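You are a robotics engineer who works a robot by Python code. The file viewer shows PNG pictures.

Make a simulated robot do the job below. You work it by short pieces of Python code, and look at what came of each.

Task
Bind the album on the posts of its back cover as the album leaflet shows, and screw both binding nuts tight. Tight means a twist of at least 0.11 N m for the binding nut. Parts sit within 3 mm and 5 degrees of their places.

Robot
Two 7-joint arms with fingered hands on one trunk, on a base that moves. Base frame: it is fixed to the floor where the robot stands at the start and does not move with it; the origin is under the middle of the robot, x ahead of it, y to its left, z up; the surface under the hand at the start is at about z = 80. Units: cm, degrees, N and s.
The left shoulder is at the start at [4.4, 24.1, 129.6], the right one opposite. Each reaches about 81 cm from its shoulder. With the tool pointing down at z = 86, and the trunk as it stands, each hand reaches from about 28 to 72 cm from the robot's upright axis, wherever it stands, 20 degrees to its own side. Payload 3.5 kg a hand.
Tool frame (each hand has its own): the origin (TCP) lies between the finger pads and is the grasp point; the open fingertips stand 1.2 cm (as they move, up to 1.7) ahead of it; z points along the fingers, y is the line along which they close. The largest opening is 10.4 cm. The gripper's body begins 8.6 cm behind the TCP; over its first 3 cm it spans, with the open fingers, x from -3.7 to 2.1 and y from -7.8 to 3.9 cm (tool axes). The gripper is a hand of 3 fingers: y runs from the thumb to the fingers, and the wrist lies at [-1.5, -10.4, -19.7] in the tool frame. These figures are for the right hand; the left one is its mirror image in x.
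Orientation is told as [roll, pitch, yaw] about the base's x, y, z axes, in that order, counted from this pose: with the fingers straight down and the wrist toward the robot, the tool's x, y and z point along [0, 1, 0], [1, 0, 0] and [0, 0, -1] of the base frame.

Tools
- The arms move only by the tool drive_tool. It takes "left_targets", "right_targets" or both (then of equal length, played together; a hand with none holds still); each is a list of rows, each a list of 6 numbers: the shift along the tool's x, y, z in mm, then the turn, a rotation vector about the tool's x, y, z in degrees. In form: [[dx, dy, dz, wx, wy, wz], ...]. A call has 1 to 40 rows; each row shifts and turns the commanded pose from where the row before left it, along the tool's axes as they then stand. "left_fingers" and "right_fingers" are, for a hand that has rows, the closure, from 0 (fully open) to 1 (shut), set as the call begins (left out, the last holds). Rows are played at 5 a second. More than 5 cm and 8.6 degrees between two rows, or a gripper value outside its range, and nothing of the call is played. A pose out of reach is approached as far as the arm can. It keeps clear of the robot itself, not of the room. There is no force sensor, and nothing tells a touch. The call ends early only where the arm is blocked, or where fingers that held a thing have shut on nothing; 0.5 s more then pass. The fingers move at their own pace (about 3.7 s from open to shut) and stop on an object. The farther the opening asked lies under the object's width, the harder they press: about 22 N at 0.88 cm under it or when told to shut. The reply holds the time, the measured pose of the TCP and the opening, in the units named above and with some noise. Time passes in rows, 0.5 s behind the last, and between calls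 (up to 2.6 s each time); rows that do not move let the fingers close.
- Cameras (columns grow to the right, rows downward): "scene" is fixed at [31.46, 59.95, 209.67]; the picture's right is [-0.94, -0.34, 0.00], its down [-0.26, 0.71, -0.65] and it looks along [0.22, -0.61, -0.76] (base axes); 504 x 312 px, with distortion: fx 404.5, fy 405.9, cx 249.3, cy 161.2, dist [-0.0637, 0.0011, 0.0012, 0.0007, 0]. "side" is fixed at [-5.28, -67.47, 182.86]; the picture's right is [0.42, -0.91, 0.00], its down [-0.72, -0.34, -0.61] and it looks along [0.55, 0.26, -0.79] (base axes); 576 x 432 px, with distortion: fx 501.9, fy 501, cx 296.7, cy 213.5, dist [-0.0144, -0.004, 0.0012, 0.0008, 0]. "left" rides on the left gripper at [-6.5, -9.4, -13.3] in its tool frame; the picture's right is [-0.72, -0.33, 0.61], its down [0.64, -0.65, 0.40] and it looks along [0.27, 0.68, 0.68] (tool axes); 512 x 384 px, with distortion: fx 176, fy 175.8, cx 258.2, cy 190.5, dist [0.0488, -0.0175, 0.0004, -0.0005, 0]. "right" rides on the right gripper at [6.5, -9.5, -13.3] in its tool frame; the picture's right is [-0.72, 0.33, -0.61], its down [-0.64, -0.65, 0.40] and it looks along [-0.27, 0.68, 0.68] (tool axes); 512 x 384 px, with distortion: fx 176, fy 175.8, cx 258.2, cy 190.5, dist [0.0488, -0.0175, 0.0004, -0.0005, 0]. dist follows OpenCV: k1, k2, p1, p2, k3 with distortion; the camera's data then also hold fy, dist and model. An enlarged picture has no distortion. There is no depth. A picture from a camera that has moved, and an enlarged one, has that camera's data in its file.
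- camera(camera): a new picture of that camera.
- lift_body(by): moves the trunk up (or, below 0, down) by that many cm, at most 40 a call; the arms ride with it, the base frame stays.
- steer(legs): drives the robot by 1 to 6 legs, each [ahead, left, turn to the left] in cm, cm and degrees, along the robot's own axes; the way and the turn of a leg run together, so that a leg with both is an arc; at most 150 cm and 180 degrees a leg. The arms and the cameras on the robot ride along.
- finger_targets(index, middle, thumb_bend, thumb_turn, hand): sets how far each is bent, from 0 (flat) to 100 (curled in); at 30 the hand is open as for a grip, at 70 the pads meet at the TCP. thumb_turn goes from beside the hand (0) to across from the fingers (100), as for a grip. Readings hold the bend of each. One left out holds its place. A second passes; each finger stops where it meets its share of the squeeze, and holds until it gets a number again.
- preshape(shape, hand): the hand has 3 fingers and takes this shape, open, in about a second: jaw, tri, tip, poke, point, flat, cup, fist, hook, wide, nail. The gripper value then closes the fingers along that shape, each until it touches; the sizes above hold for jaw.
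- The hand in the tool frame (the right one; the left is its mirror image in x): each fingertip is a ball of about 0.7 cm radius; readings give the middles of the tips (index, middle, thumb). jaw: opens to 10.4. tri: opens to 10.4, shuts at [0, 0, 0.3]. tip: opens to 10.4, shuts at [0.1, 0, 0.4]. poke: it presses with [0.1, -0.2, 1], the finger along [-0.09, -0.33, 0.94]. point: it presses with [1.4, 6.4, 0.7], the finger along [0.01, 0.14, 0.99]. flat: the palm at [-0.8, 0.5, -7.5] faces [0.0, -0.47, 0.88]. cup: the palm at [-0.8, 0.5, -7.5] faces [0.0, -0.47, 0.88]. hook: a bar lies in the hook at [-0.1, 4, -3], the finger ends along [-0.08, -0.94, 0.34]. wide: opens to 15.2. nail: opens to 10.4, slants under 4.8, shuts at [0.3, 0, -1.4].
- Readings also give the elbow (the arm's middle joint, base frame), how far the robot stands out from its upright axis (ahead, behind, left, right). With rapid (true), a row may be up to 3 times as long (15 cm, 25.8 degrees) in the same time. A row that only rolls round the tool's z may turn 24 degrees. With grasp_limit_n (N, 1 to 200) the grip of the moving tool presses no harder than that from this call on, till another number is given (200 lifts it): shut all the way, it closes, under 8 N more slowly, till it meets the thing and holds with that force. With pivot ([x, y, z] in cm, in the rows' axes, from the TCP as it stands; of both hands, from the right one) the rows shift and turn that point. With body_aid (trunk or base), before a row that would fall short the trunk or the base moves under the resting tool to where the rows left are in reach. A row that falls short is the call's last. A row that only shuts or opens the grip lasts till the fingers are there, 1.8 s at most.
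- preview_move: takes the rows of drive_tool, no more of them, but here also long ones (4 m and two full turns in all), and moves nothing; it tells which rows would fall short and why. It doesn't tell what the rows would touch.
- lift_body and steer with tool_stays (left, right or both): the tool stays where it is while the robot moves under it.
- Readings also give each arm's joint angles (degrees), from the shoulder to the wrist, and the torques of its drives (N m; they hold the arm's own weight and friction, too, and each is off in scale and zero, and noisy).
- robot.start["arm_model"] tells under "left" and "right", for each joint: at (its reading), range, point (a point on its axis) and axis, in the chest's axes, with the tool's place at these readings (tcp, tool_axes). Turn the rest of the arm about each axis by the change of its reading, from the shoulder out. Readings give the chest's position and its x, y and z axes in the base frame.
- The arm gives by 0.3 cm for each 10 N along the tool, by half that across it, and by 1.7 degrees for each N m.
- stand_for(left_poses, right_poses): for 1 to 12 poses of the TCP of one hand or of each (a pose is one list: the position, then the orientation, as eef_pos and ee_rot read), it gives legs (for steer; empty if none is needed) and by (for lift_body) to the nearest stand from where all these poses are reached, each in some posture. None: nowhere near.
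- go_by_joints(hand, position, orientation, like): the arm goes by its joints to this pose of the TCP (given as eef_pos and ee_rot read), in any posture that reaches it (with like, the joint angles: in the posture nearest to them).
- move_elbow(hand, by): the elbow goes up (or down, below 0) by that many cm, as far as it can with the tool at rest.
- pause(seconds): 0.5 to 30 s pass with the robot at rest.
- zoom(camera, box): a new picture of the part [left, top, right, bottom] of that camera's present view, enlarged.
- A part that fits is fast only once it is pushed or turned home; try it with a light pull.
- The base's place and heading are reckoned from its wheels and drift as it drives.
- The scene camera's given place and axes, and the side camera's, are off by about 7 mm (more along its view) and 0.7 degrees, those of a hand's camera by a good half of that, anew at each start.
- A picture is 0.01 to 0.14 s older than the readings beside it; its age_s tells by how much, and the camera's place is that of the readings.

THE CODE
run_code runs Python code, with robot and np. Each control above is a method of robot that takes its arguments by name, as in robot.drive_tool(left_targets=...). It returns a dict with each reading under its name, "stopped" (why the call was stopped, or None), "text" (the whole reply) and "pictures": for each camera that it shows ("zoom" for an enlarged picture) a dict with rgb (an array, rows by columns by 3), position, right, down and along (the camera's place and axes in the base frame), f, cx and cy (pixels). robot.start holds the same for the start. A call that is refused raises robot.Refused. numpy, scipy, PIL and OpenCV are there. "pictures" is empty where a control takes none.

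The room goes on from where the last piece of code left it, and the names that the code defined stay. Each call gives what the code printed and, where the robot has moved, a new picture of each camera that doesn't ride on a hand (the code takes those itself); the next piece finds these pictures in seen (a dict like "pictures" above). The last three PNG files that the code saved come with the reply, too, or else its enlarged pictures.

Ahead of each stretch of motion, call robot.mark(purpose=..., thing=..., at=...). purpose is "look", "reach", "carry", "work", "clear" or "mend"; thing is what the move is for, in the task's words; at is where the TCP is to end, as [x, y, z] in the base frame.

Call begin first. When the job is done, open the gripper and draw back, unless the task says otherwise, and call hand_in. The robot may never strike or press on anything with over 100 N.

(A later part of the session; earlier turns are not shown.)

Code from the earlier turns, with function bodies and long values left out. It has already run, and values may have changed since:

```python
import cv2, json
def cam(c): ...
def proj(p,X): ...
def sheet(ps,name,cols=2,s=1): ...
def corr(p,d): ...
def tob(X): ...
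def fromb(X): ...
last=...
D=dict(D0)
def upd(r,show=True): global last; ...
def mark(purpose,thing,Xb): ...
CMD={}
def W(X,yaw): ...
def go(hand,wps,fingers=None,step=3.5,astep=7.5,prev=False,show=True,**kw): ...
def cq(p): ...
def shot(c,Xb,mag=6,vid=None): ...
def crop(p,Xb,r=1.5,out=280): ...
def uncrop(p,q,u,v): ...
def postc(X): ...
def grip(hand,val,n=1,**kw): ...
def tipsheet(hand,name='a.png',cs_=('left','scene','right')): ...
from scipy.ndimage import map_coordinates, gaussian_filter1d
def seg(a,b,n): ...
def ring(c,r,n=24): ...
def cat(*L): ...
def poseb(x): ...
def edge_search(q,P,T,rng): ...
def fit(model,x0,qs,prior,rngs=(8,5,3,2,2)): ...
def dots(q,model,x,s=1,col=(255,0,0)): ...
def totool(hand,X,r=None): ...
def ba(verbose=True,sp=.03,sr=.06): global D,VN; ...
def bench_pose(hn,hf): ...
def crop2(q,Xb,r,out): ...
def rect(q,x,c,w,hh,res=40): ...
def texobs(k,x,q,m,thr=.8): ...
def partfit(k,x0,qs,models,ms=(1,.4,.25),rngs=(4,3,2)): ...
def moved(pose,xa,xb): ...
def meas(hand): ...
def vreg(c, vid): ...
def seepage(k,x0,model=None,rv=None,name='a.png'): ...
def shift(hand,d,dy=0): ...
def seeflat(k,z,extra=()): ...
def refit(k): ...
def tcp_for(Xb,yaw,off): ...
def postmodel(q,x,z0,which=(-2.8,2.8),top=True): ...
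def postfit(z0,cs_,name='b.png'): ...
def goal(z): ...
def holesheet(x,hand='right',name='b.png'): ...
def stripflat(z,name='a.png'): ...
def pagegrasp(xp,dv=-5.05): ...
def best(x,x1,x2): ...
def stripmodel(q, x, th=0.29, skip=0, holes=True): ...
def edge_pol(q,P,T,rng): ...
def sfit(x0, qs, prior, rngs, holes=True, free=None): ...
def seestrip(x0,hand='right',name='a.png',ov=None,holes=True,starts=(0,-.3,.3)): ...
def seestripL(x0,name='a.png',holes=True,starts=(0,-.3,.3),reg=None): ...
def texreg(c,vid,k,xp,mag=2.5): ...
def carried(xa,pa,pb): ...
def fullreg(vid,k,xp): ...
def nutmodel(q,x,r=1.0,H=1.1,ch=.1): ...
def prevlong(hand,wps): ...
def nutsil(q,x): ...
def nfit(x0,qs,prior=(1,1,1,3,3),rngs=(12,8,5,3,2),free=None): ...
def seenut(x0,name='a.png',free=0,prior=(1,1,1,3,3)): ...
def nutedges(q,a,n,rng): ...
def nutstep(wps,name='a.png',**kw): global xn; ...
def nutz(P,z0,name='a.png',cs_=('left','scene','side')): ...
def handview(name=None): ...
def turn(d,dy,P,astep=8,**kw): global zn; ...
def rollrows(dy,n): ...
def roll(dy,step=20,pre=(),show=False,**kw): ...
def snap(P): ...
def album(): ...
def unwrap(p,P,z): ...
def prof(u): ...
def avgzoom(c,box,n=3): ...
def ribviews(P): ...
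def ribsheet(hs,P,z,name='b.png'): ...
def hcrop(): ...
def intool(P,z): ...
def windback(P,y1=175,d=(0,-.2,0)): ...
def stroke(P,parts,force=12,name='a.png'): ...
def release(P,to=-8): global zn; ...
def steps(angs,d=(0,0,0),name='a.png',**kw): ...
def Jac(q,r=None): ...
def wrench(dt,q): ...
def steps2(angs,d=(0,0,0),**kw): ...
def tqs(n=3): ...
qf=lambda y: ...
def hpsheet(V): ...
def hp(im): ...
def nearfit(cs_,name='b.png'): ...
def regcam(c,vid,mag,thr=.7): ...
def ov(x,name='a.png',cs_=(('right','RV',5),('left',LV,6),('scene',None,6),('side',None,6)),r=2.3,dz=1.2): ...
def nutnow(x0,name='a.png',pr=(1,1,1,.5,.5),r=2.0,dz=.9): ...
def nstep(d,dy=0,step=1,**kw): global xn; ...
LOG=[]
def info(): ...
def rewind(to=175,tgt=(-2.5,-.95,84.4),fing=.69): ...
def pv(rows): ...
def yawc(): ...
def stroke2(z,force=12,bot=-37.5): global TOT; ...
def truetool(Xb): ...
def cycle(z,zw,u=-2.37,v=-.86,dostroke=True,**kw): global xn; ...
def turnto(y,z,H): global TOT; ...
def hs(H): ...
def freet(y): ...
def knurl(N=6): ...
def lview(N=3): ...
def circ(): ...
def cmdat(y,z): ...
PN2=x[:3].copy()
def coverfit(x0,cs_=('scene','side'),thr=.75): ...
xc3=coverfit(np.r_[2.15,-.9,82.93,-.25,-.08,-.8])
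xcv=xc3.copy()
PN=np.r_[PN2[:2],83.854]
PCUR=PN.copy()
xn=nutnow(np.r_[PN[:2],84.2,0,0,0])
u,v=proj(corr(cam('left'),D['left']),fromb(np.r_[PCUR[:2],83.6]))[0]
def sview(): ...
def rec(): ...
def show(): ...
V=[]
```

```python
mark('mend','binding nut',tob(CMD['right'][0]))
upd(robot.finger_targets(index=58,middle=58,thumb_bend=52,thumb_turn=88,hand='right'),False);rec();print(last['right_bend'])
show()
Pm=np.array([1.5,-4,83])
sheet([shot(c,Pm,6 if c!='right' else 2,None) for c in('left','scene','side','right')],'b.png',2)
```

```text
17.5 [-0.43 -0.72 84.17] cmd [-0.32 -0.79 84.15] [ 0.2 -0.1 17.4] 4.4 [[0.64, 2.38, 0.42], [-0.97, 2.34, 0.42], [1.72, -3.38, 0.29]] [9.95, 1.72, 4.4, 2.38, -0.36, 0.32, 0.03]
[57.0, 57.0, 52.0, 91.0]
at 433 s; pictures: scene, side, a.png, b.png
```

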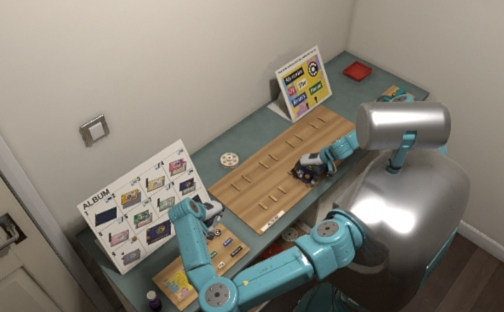

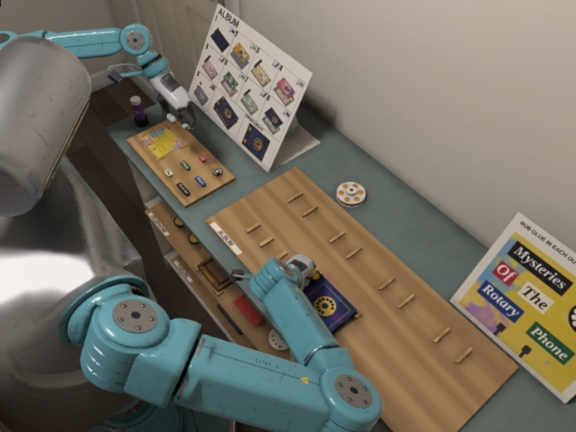

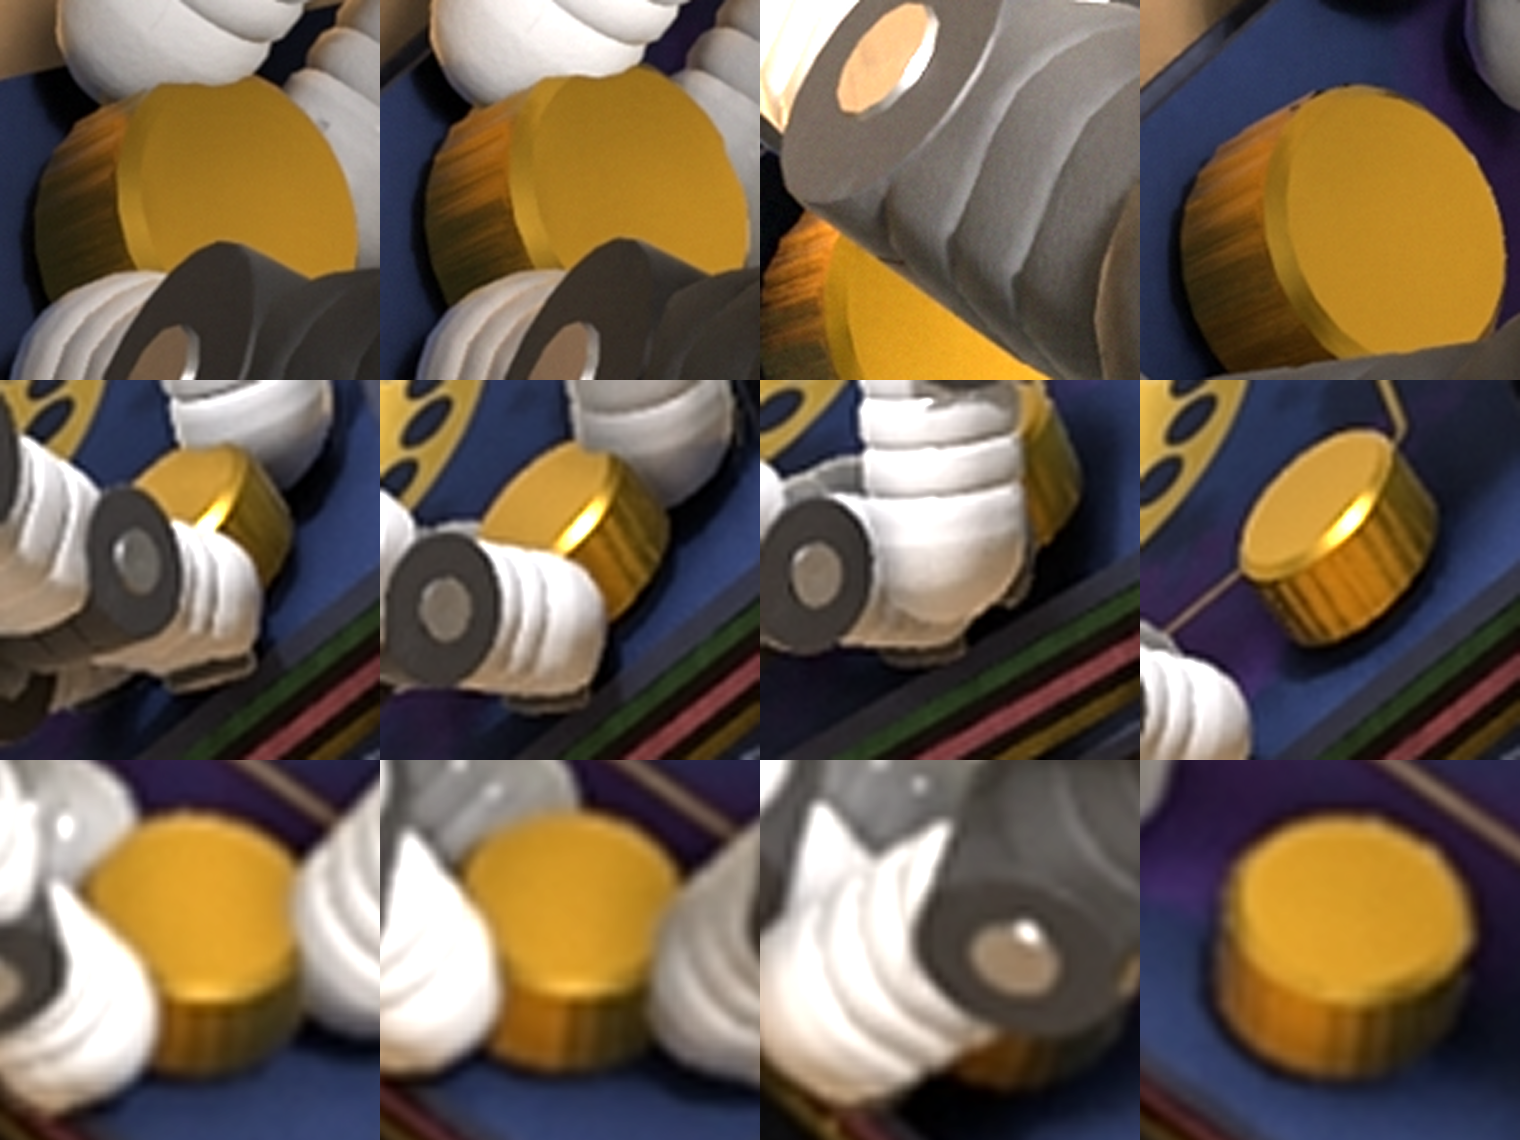

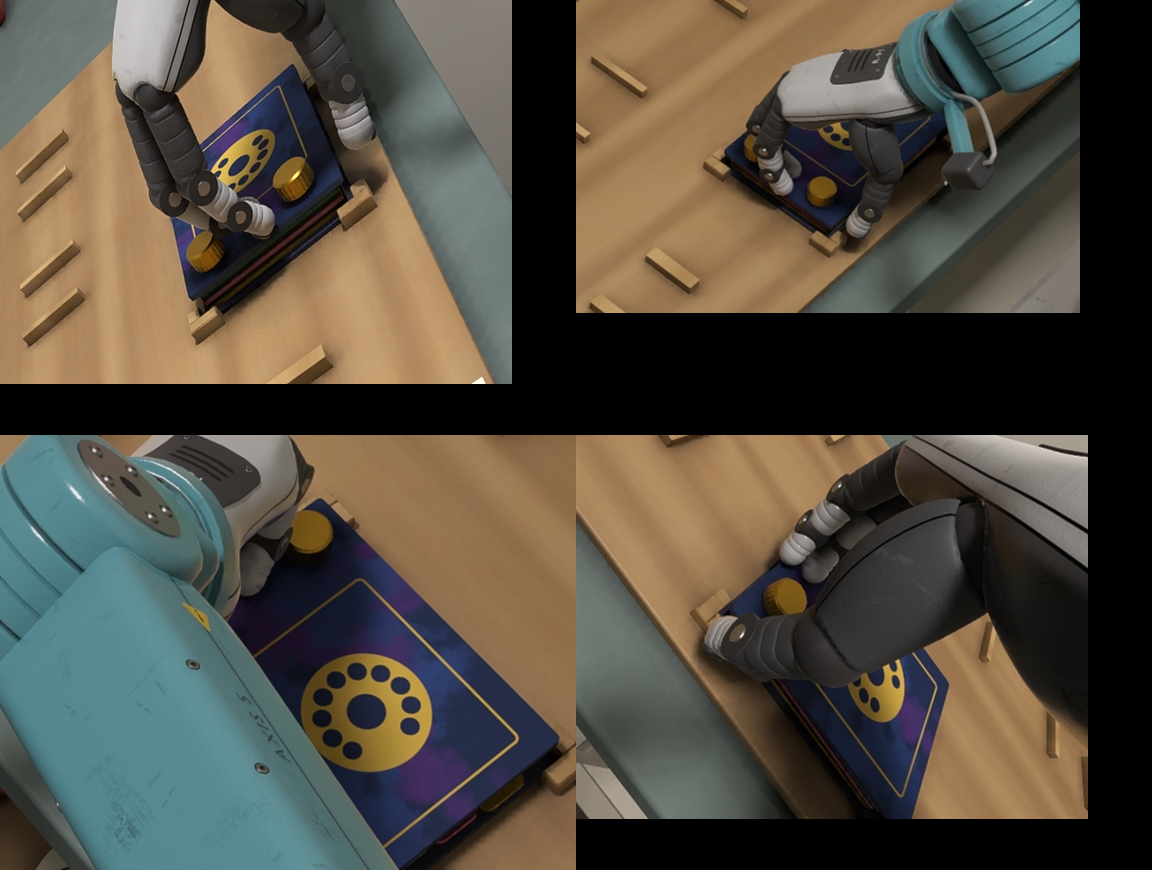

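```python
mark('work','binding nut',[-.5,-.98,84.15])
go('right',[([-.36,-.84,84.5],24,1),([-.4,-.95,84.45],48,1),([-.41,-.98,84.2],55,1)],fingers=.69,astep=8.4,show=False);info();print(last['right_shape'],last['right_bend'])
xcv=coverfit(xcv)
xn=nutnow(np.r_[PN[:2],84.18,0,0,0]);print(truetool(xn[:3]))
```

```text
55.0 [-0.47 -0.94 84.13] cmd [-0.41 -0.98 84.2 ] [ 0.  0. 55.] 3.22 [[0.87, 2.33, 0.43], [-0.91, 2.34, 0.35], [-0.08, -2.52, 0.28]] [11.05, 0.05, 4.79, 1.73, 0.09, 0.5, 0.03]
tri [57.0, 58.0, 58.0, 100.0]
cover [ 2.155 -0.919 82.931 -0.254 -0.076 -0.43 ] [1, 1] [ 0.1  0.2  0.1 -0.1]
reg left 1 [-0.01   0.016  0.01  -0.169 -0.024 -0.011] 0.04
reg right 6 [-0.006  0.203 -0.014 -0.014 -0.    -0.025] 0.1
nut [-0.505 -0.966 84.148 -0.062  0.031] [46, 44, 75, 0] 0.31 rel [-0.067 -0.055] tool [ 0.012 -0.045 -0.018]
[ 0.083  0.123 -0.127]
at 434 s; pictures: scene, side, a.png
```

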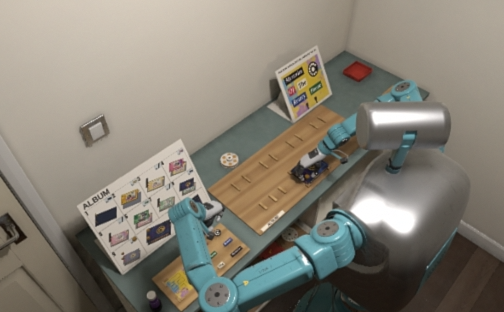

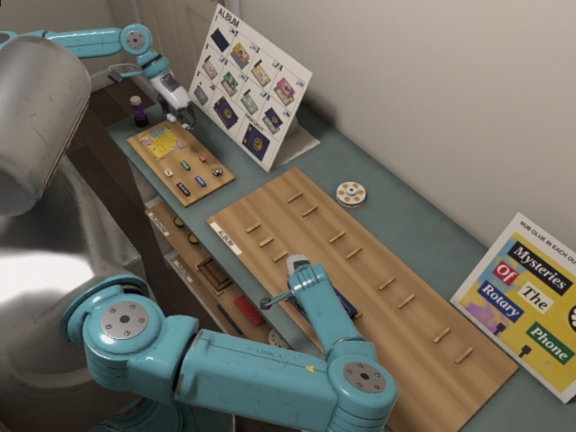

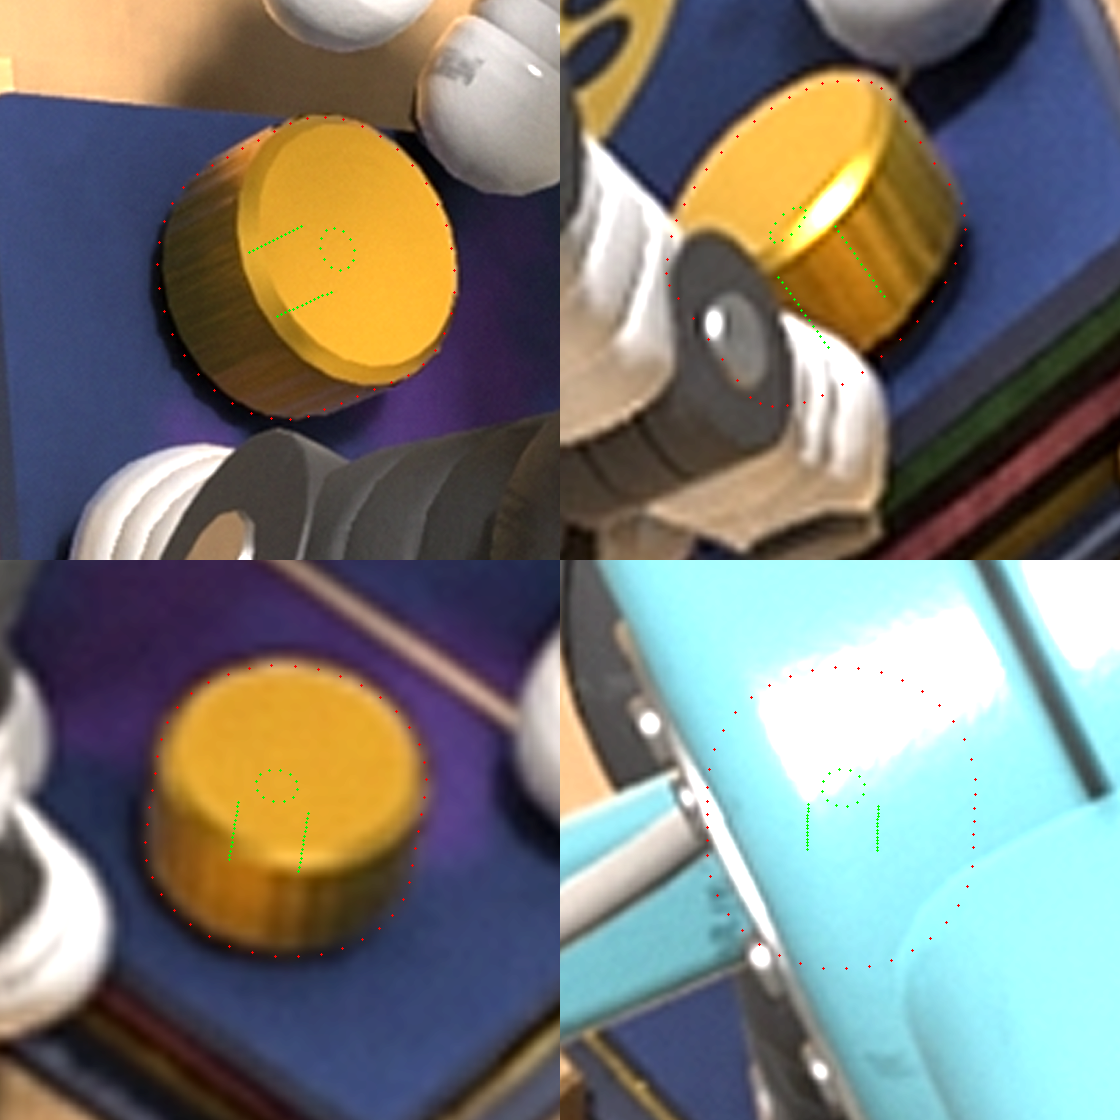

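```python
PN=np.r_[xn[:2],83.854];PCUR=PN.copy();ZT=84.15
def sphase(c='scene',N=5,half=32):
    P=np.r_[PCUR[:2],ZT];ps=[cq(shot(c,P,6)) for i in range(N)];q=dict(ps[0]);im=np.mean([np.asarray(a['rgb']).astype(np.float32) for a in ps],0);q['rgb']=im
    x,n,e,E=nfit(np.r_[P,0,0,0],[q],(1,1,.001,.05,.05),(5,3,2,2))
    d=tob(q['position'])-x[:3];a0=np.degrees(np.arctan2(d[1],d[0]))
    th=np.radians(np.arange(a0-half,a0+half,.25));zz=np.linspace(-.4,-.8,10)
    Pp=np.stack([x[0]+.95*np.cos(th)[None]+0*zz[:,None],x[1]+.95*np.sin(th)[None]+0*zz[:,None],x[2]+zz[:,None]+0*th[None]],-1)
    uv=proj(q,np.array([fromb(a) for a in Pp.reshape(-1,3)])).reshape(len(zz),len(th),2).astype(np.float32)
    st=cv2.remap(im,uv[...,0],uv[...,1],cv2.INTER_CUBIC);L=np.log(st[...,:2].sum(2)+6)
    L=L-gaussian_filter1d(L,28,axis=1);pr=L.mean(0);w=np.exp(-.5*((np.degrees(th)-a0)/13)**2)
    cc=(w*pr*np.exp(24j*th)).sum()/w.sum();ph=np.degrees(np.angle(cc))/24%15
    strip=np.dstack([cv2.resize(np.clip(128+L*900,0,255).astype(np.uint8),(640,70),interpolation=cv2.INTER_CUBIC)]*3).copy()
    cv2.putText(strip,'%.1f'%yawc(),(560,60),0,.6,(255,255,0),2)
    print('   scene phase %.1f amp %.3f'%(ph,abs(cc)),x[:2].round(3),n);return strip
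SP=[sphase()];V=[]
upd(robot.drive_tool(right_targets=[[0]*6],right_fingers=1.,grasp_limit_n=200),False);rec();SP.append(sphase())
for i in range(4):
    go('right',[(*shift('right',[0,.015,-.02 if i<2 else 0],-5),1)],astep=8.4,show=False);rec();SP.append(sphase());print('   centre',circ())
    if circ()[0]<-.33:break
show();sheet(SP,'c.png',1)
```

```text
scene phase 12.0 amp 0.023 [-0.521 -0.944] [74]
55.0 [-0.49 -0.96 84.09] cmd [-0.41 -0.98 84.2 ] [ 0.   0.  54.8] 0.94 [[0.81, 1.24, 0.33], [-0.81, 1.11, 0.38], [-0.01, -1.15, 0.32]] [10.83, 0.11, 5.81, 2.84, 0.05, 1.02, 0.17]
   scene phase 2.0 amp 0.055 [-0.43  -0.842] [46]
50.0 [-0.58 -1.06 84.21] cmd [-0.41 -0.96 84.18] [ 0.2  0.1 49.9] 0.92 [[0.81, 1.24, 0.33], [-0.81, 1.11, 0.38], [-0.08, -1.18, 0.25]] [10.94, 0.23, 6.08, 3.04, 0.06, 1.1, 0.16]
   scene phase 13.3 amp 0.066 [-0.444 -0.872] [44]
   centre [0.084 0.133]
45.0 [-0.46 -0.88 84.24] cmd [-0.41 -0.95 84.16] [ 0.1  0.2 45. ] 0.88 [[0.76, 1.17, 0.37], [-0.81, 1.18, 0.39], [-0.25, -1.31, 0.12]] [11.13, -0.24, 6.0, 2.83, -0.23, 0.97, 0.23]
   scene phase 11.1 amp 0.063 [-0.334 -0.93 ] [47]
   centre [-0.032  0.047]
40.0 [-0.56 -1.07 84.18] cmd [-0.41 -0.93 84.16] [ 0.1  0.2 40.1] 0.8 [[0.95, 1.12, 0.42], [-1.03, 1.13, 0.4], [-0.32, -1.12, 0.21]] [10.5, 0.59, 5.75, 2.96, -0.3, 1.05, 0.26]
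   scene phase 11.2 amp 0.064 [-0.334 -0.949] [48]
   centre [-0.045  0.204]
35.0 [-0.57 -1.08 84.13] cmd [-0.41 -0.92 84.16] [ 0.2  0.2 34.9] 0.82 [[0.95, 1.12, 0.42], [-1.09, 1.0, 0.25], [-0.32, -1.12, 0.21]] [11.43, -0.13, 5.65, 2.19, -0.4, 0.87, 0.26]
   scene phase 7.0 amp 0.051 [-0.334 -0.909] [49]
   centre [-0.019  0.189]
at 439 s; pictures: scene, side, a.png, b.png, c.png
```

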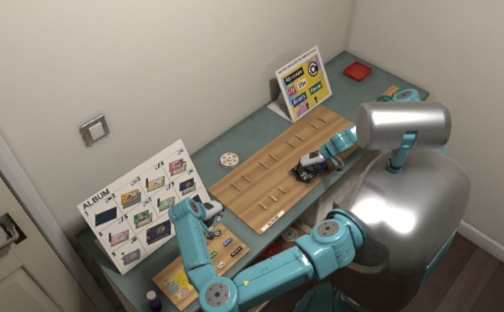

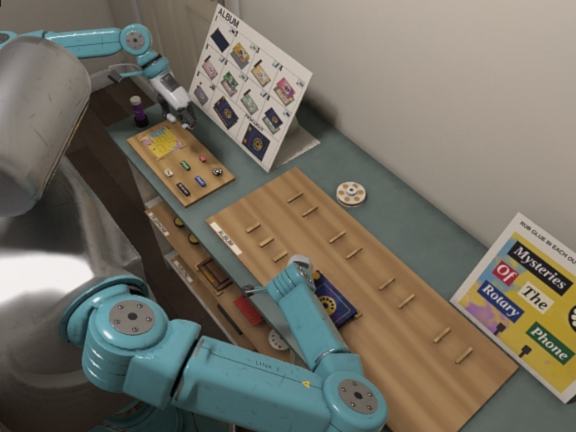

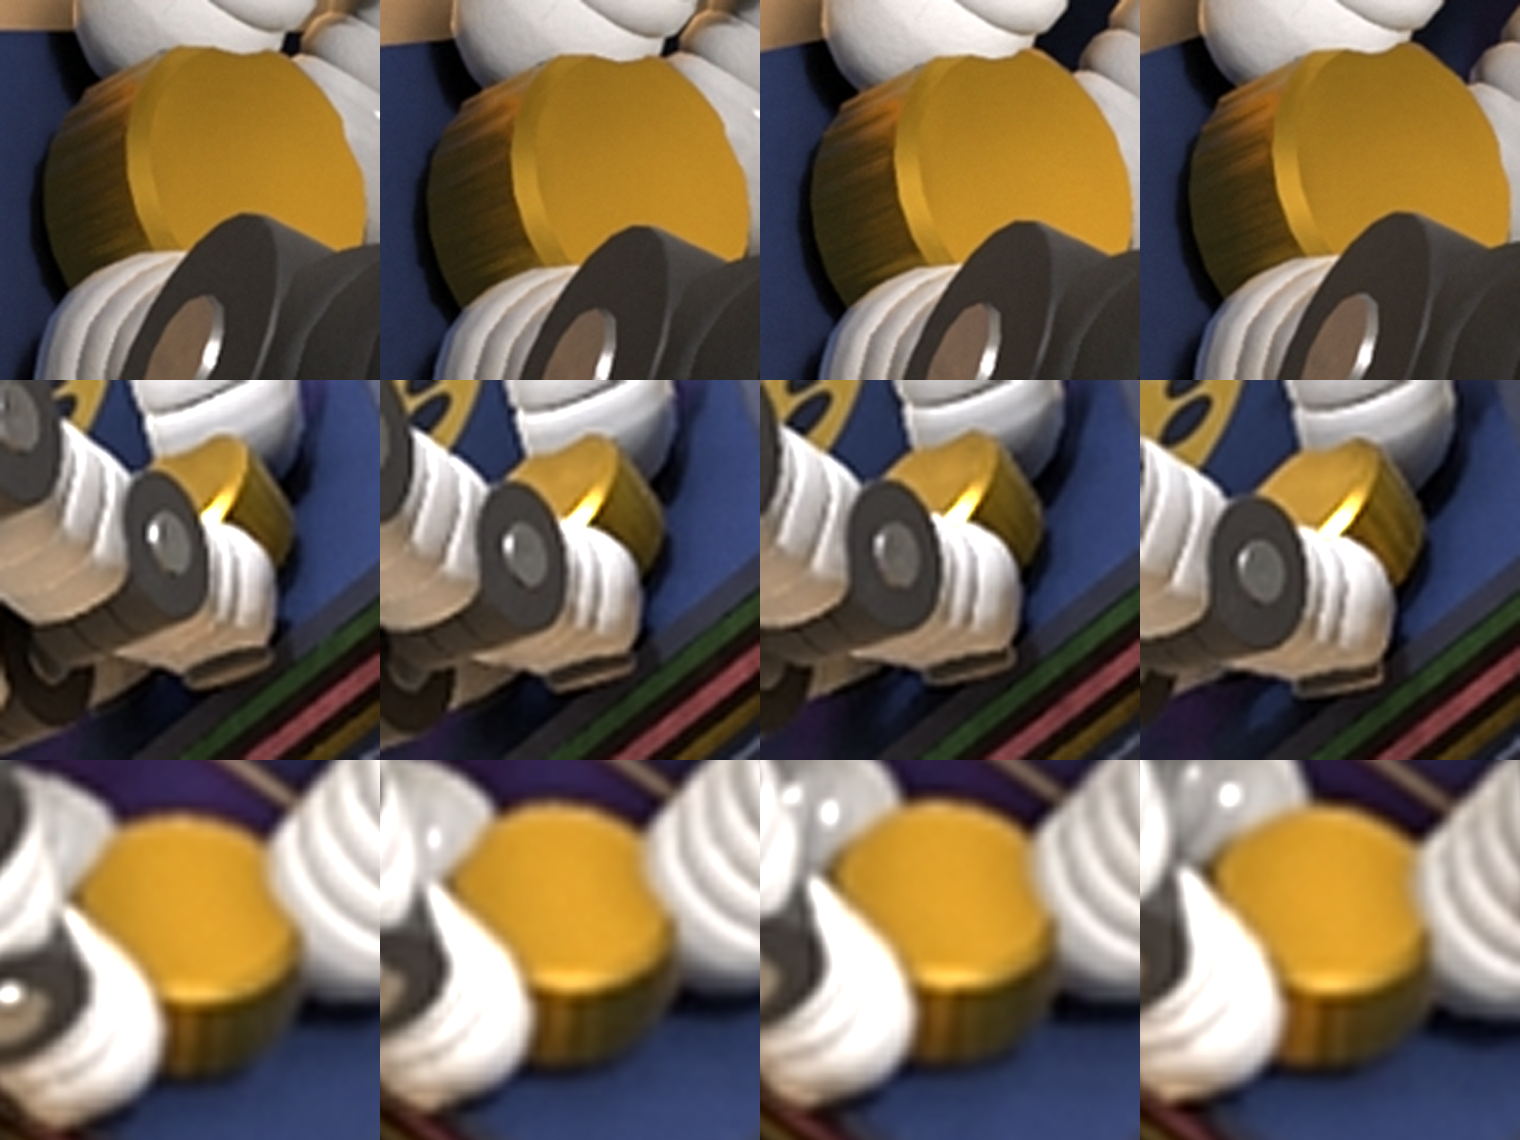

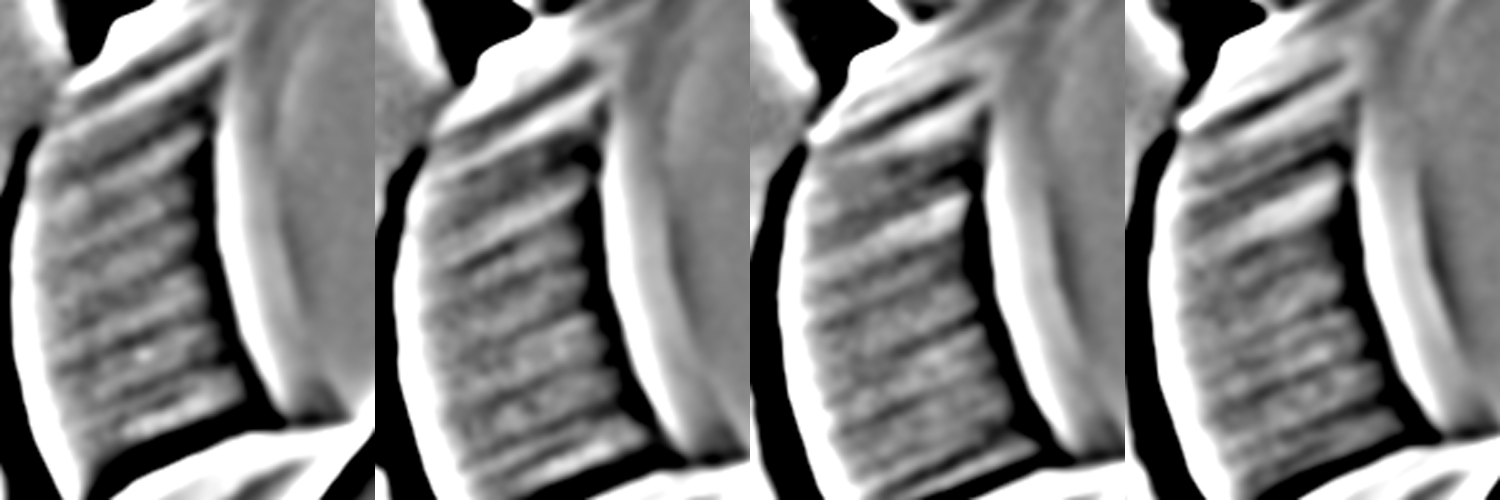

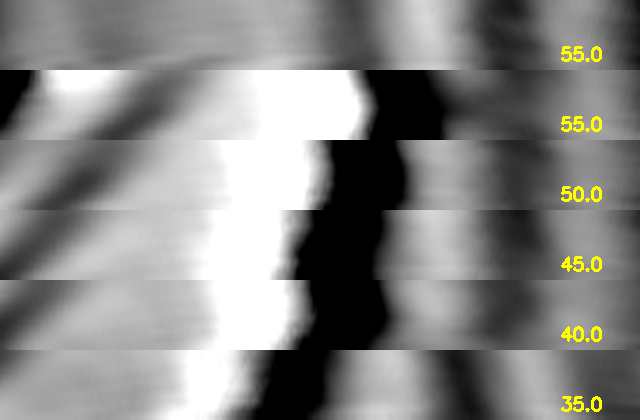

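```python
def freemodel(y):
    Y=[-35,-27.5,17.5,47.5,55];T=np.array([[9.8,.2,3.75,3.1,-.46,-.05,.025],[9.6,.15,3.85,3.15,-.48,-.01,.03],[10,.9,4.45,2.4,-.38,.35,.025],[10.2,.9,4.8,1.78,-.13,.6,.02],[10.6,.6,4.8,1.7,0,.56,.025]])
    return np.array([np.interp(y,Y,T[:,i]) for i in range(7)])
def wr(l=None):
    l=l or LOG[-1];w=wrench(np.array(l['t'])-freemodel(l['y']),l['q'])[0];print('   wrench',round(l['y'],1),w.round(2));return w
for l in LOG[-5:]:wr(l)
SP=SP[-2:]
for i in range(4):
    go('right',[(*shift('right',[0,.012,-.01],-5),1)],astep=8.4,show=False);rec();SP.append(sphase());print('   centre',circ());wr()
    if circ()[0]<-.3:break
show();sheet(SP,'c.png',1)
```

```text
wrench 55.0 [-0.77  1.43  2.57 -0.02 -0.05 -0.11]
   wrench 50.0 [-1.32  0.97  4.16 -0.01 -0.01 -0.07]
   wrench 45.0 [ 0.05  1.83  2.73 -0.08 -0.05 -0.22]
   wrench 40.0 [-0.12  1.76  2.4   0.02 -0.08 -0.21]
   wrench 35.0 [ 1.75  2.25  0.79 -0.02  0.   -0.22]
30.0 [-0.64 -1.18 84.11] cmd [-0.41 -0.91 84.15] [-0.2  0.2 30. ] 0.85 [[0.97, 1.12, 0.39], [-1.09, 1.0, 0.25], [0.1, -1.2, 0.3]] [11.07, -0.66, 5.67, 3.24, -0.35, 1.11, 0.26]
   scene phase 9.4 amp 0.050 [-0.275 -0.804] [48]
   centre [-0.008  0.164]
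   wrench 30.0 [ 0.37  3.02  2.1  -0.02 -0.01 -0.15]
25.0 [-0.66 -1.16 84.11] cmd [-0.41 -0.9  84.14] [ 0.1 -0.1 25.1] 0.84 [[0.98, 1.05, 0.43], [-1.01, 1.05, 0.33], [0.1, -1.2, 0.3]] [10.53, -0.22, 5.76, 3.69, -0.5, 0.97, 0.3]
   scene phase 11.4 amp 0.037 [-0.399 -0.879] [39]
   centre [-0.015  0.142]
   wrench 25.0 [-0.46  2.43  3.25 -0.02 -0.08 -0.22]
20.0 [-0.56 -0.86 84.16] cmd [-0.41 -0.88 84.13] [ 0.   0.3 20.3] 0.78 [[0.98, 1.05, 0.43], [-0.91, 1.12, 0.36], [0.02, -1.22, 0.27]] [10.54, -0.16, 5.81, 3.66, -0.57, 0.83, 0.34]
   scene phase 8.0 amp 0.024 [-0.415 -0.897] [41]
   centre [-0.     0.127]
   wrench 20.0 [-0.41  2.22  3.47 -0.02 -0.07 -0.28]
15.0 [-0.55 -0.84 84.14] cmd [-0.41 -0.87 84.12] [ 0.3  0.1 15.1] 0.78 [[0.98, 1.05, 0.43], [-0.91, 1.12, 0.36], [0.02, -1.22, 0.27]] [10.84, 0.76, 6.16, 3.4, -0.86, 0.93, 0.28]
   scene phase 3.8 amp 0.025 [-0.41 -0.87] [50]
   centre [-0.     0.127]
   wrench 15.0 [ 1.02  1.94  3.32  0.08 -0.05 -0.13]
at 441 s; pictures: scene, side, a.png, b.png, c.png
```

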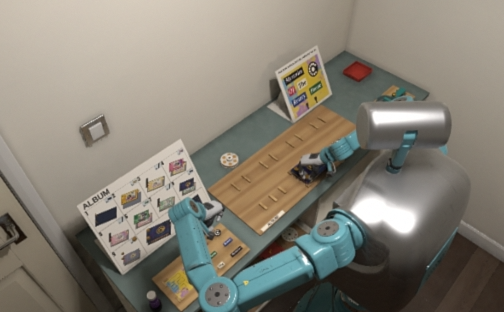

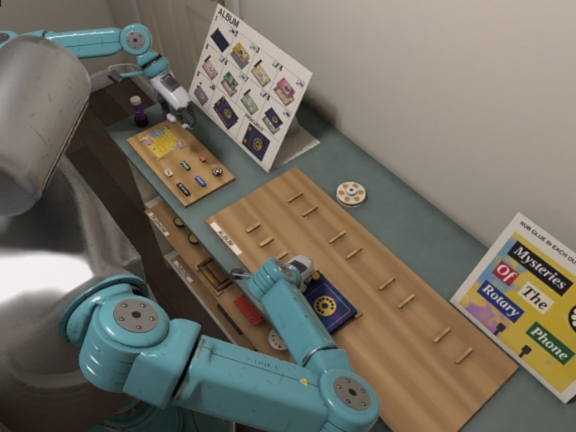

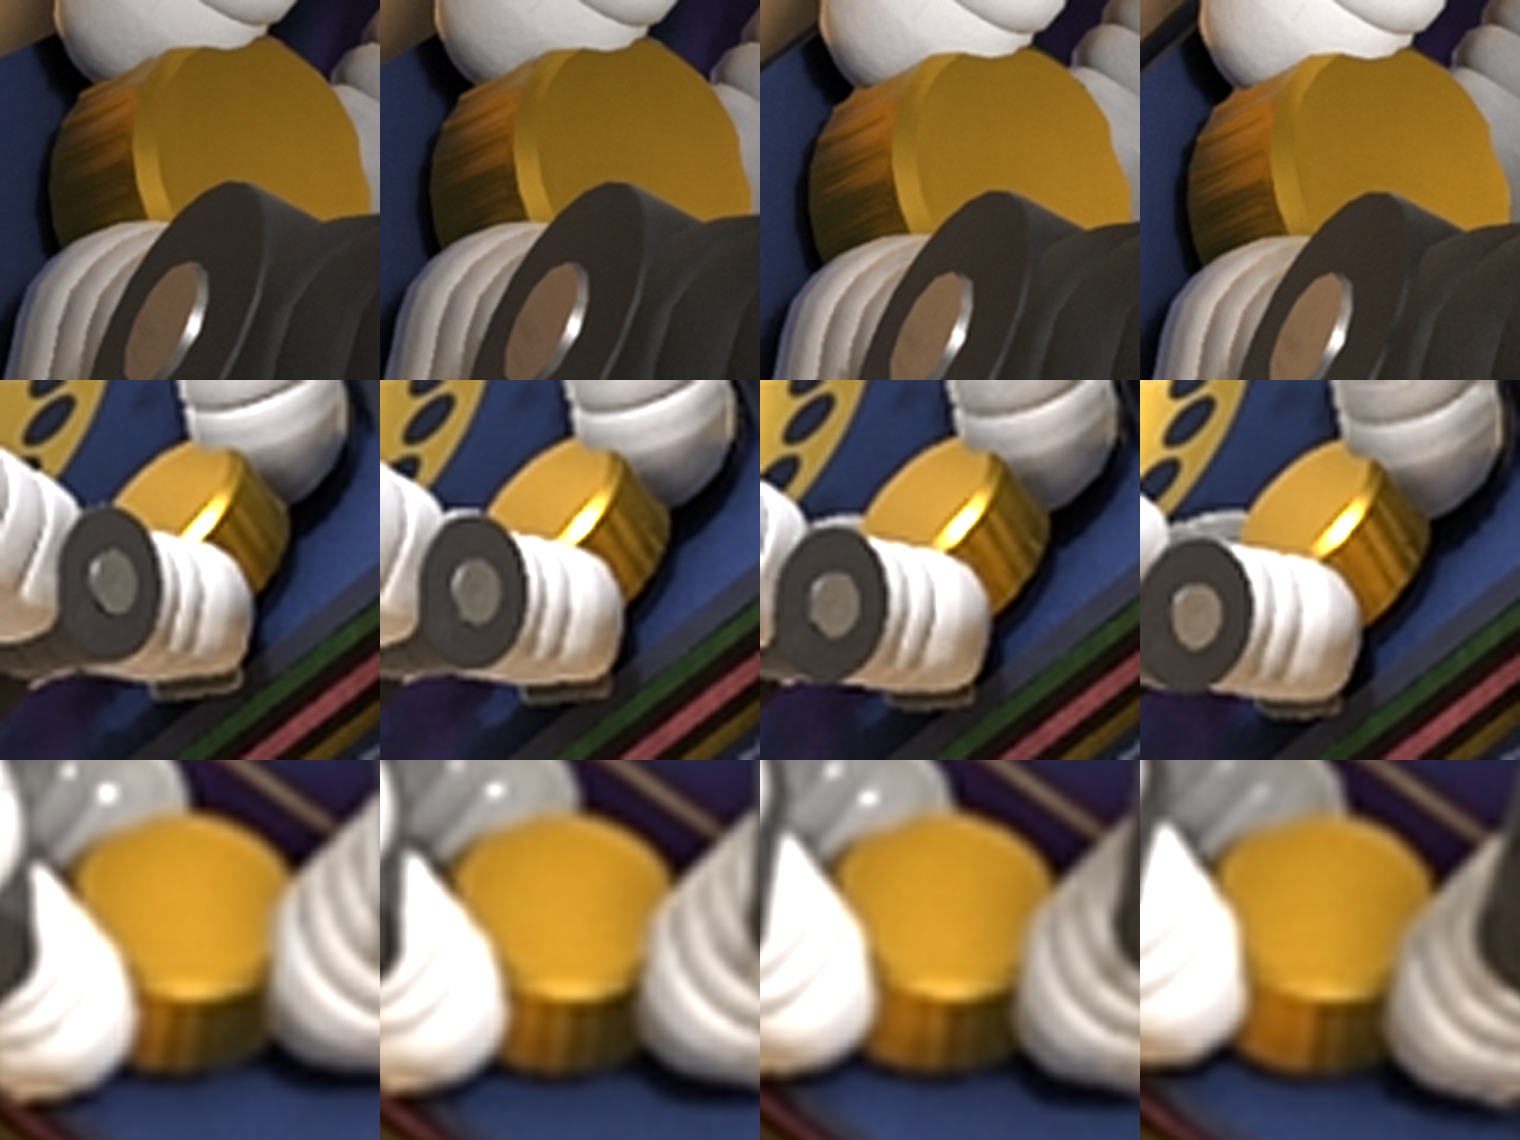

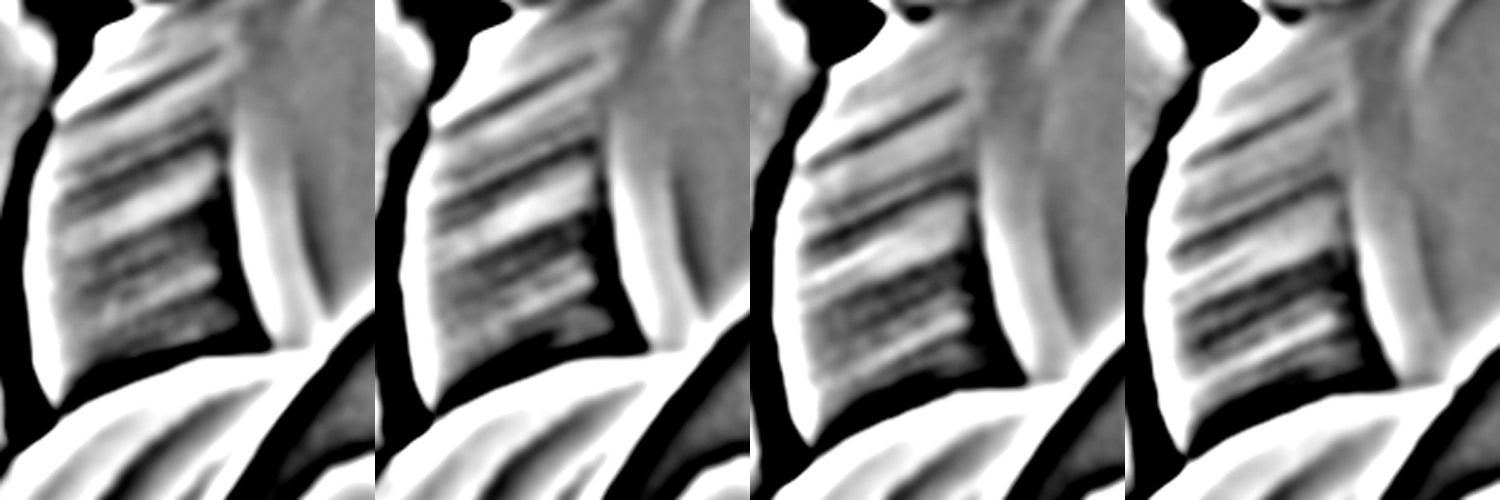

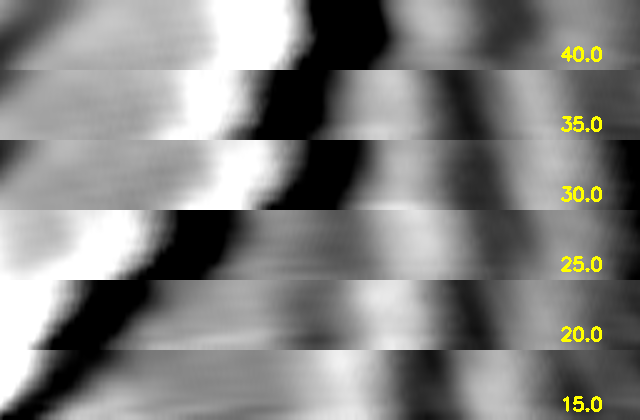

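```python
for d,a in(([0,.02,-.05],-7.5),([0,.03,-.04],-7.5),([.01,.03,-.02],-7.5)):
    go('right',[(*shift('right',d,a),1)],astep=8.4,show=False);rec();print('   centre',circ());wr()
    if circ()[0]<-.3:break
show()
```

```text
7.5 [-0.55 -0.82 84.14] cmd [-0.41 -0.85 84.07] [0.2 0.1 7.4] 0.77 [[0.98, 1.05, 0.43], [-0.91, 1.12, 0.36], [0.02, -1.22, 0.27]] [11.85, 0.19, 5.72, 3.08, -1.03, 0.42, 0.3]
   centre [-0.     0.127]
   wrench 7.5 [ 1.31  1.12  3.48 -0.02 -0.06 -0.25]
0.0 [-0.54 -0.79 84.13] cmd [-0.41 -0.82 84.03] [0.1 0.1 0.2] 0.77 [[0.98, 1.05, 0.43], [-0.91, 1.12, 0.36], [0.02, -1.22, 0.27]] [11.21, 0.88, 5.8, 2.13, -1.13, 0.1, 0.26]
   centre [-0.     0.127]
   wrench 0.0 [ 2.92  0.03  1.57 -0.   -0.01 -0.23]
-7.5 [-0.61 -0.92 84.01] cmd [-0.4  -0.79 84.01] [ 0.   0.2 -7.4] 0.77 [[0.98, 1.05, 0.43], [-0.91, 1.12, 0.36], [-0.1, -1.22, 0.25]] [10.93, 1.74, 4.52, 2.83, -0.69, -0.04, 0.16]
   centre [-0.001  0.125]
   wrench -7.5 [ 0.22 -1.07  1.86  0.07 -0.02 -0.13]
at 444 s; pictures: scene, side, a.png, b.png
```

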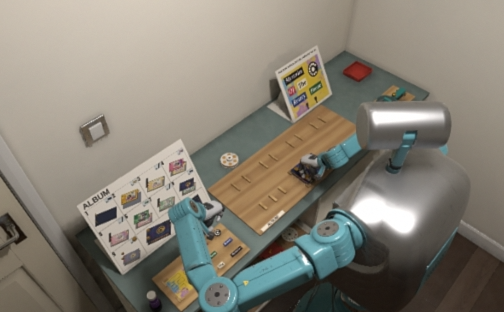

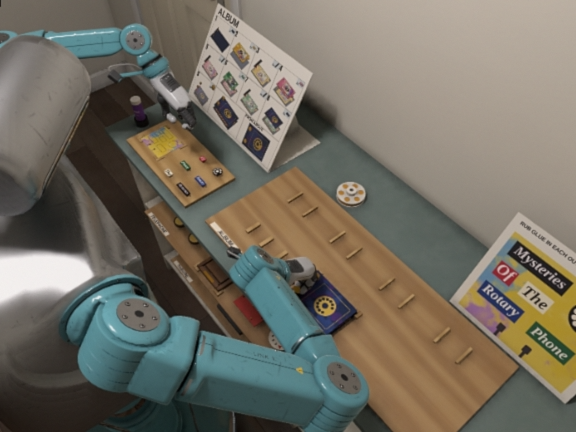

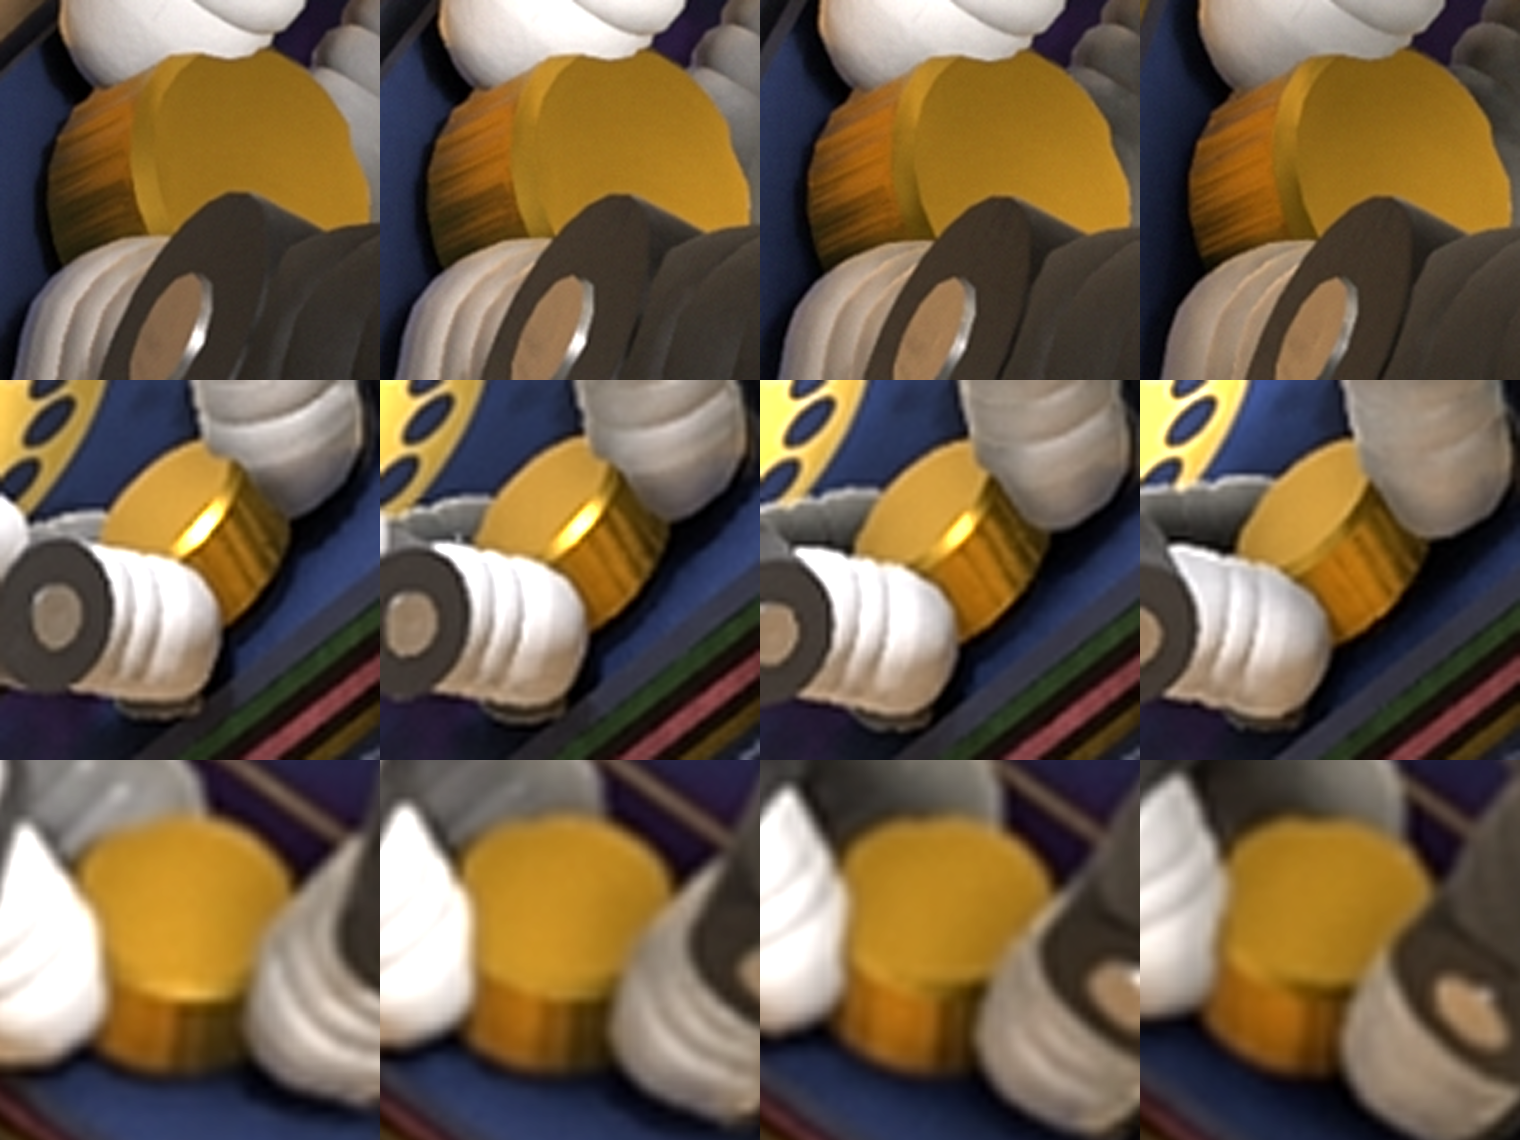

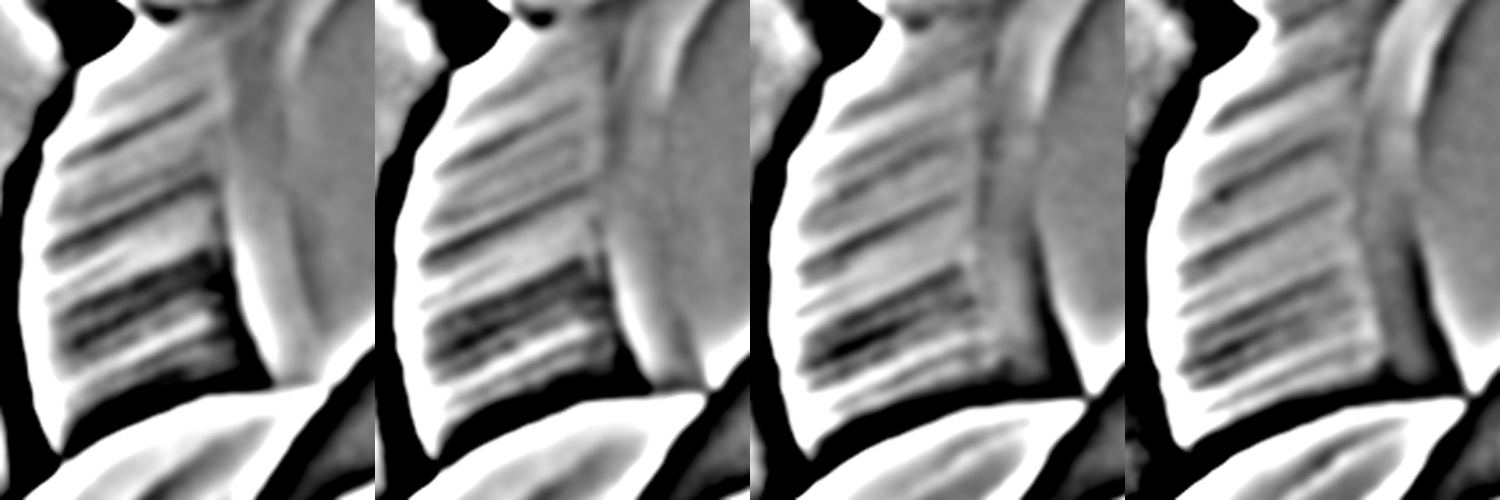

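```python
for d,a in(([0,.06,-.05],-7.5),([0,.05,-.02],-7.5)):
    go('right',[(*shift('right',d,a),1)],astep=8.4,show=False);rec();print('   centre',circ());wr()
qs=[cq(shot('side',xcv[:3]+[0,-5,0]))];print(coverfit(xcv))
show()
```

```text
-15.0 [-0.47 -0.67 84.05] cmd [-0.4  -0.73 83.96] [  0.   -0.1 -15. ] 0.78 [[0.83, 0.99, 0.37], [-0.91, 1.17, 0.35], [-0.19, -1.26, 0.33]] [9.99, 1.03, 4.18, 2.14, -0.26, 0.34, 0.18]
   centre [-0.144  0.075]
   wrench -15.0 [ 1.82  0.65 -2.59  0.08  0.12 -0.11]
-22.5 [-0.48 -0.64 84.04] cmd [-0.4  -0.68 83.94] [  0.    0.3 -22.2] 0.77 [[0.83, 0.99, 0.37], [-0.97, 1.17, 0.36], [-0.13, -1.16, 0.33]] [9.11, 0.86, 3.57, 2.02, -0.22, -0.16, 0.2]
   centre [-0.164  0.144]
   wrench -22.5 [ 0.77 -0.5  -2.85  0.01  0.05 -0.25]
cover [ 2.25  -0.875 82.931 -0.254 -0.076 -1.177] [0, 6] [-0.  -0.  -0.1  0.   0.1  0.1 -0.1 -0.1  0.  -0.   0.2  0. ]
[ 2.25  -0.875 82.931 -0.254 -0.076 -1.177]
at 445 s; pictures: scene, side, a.png, b.png
```

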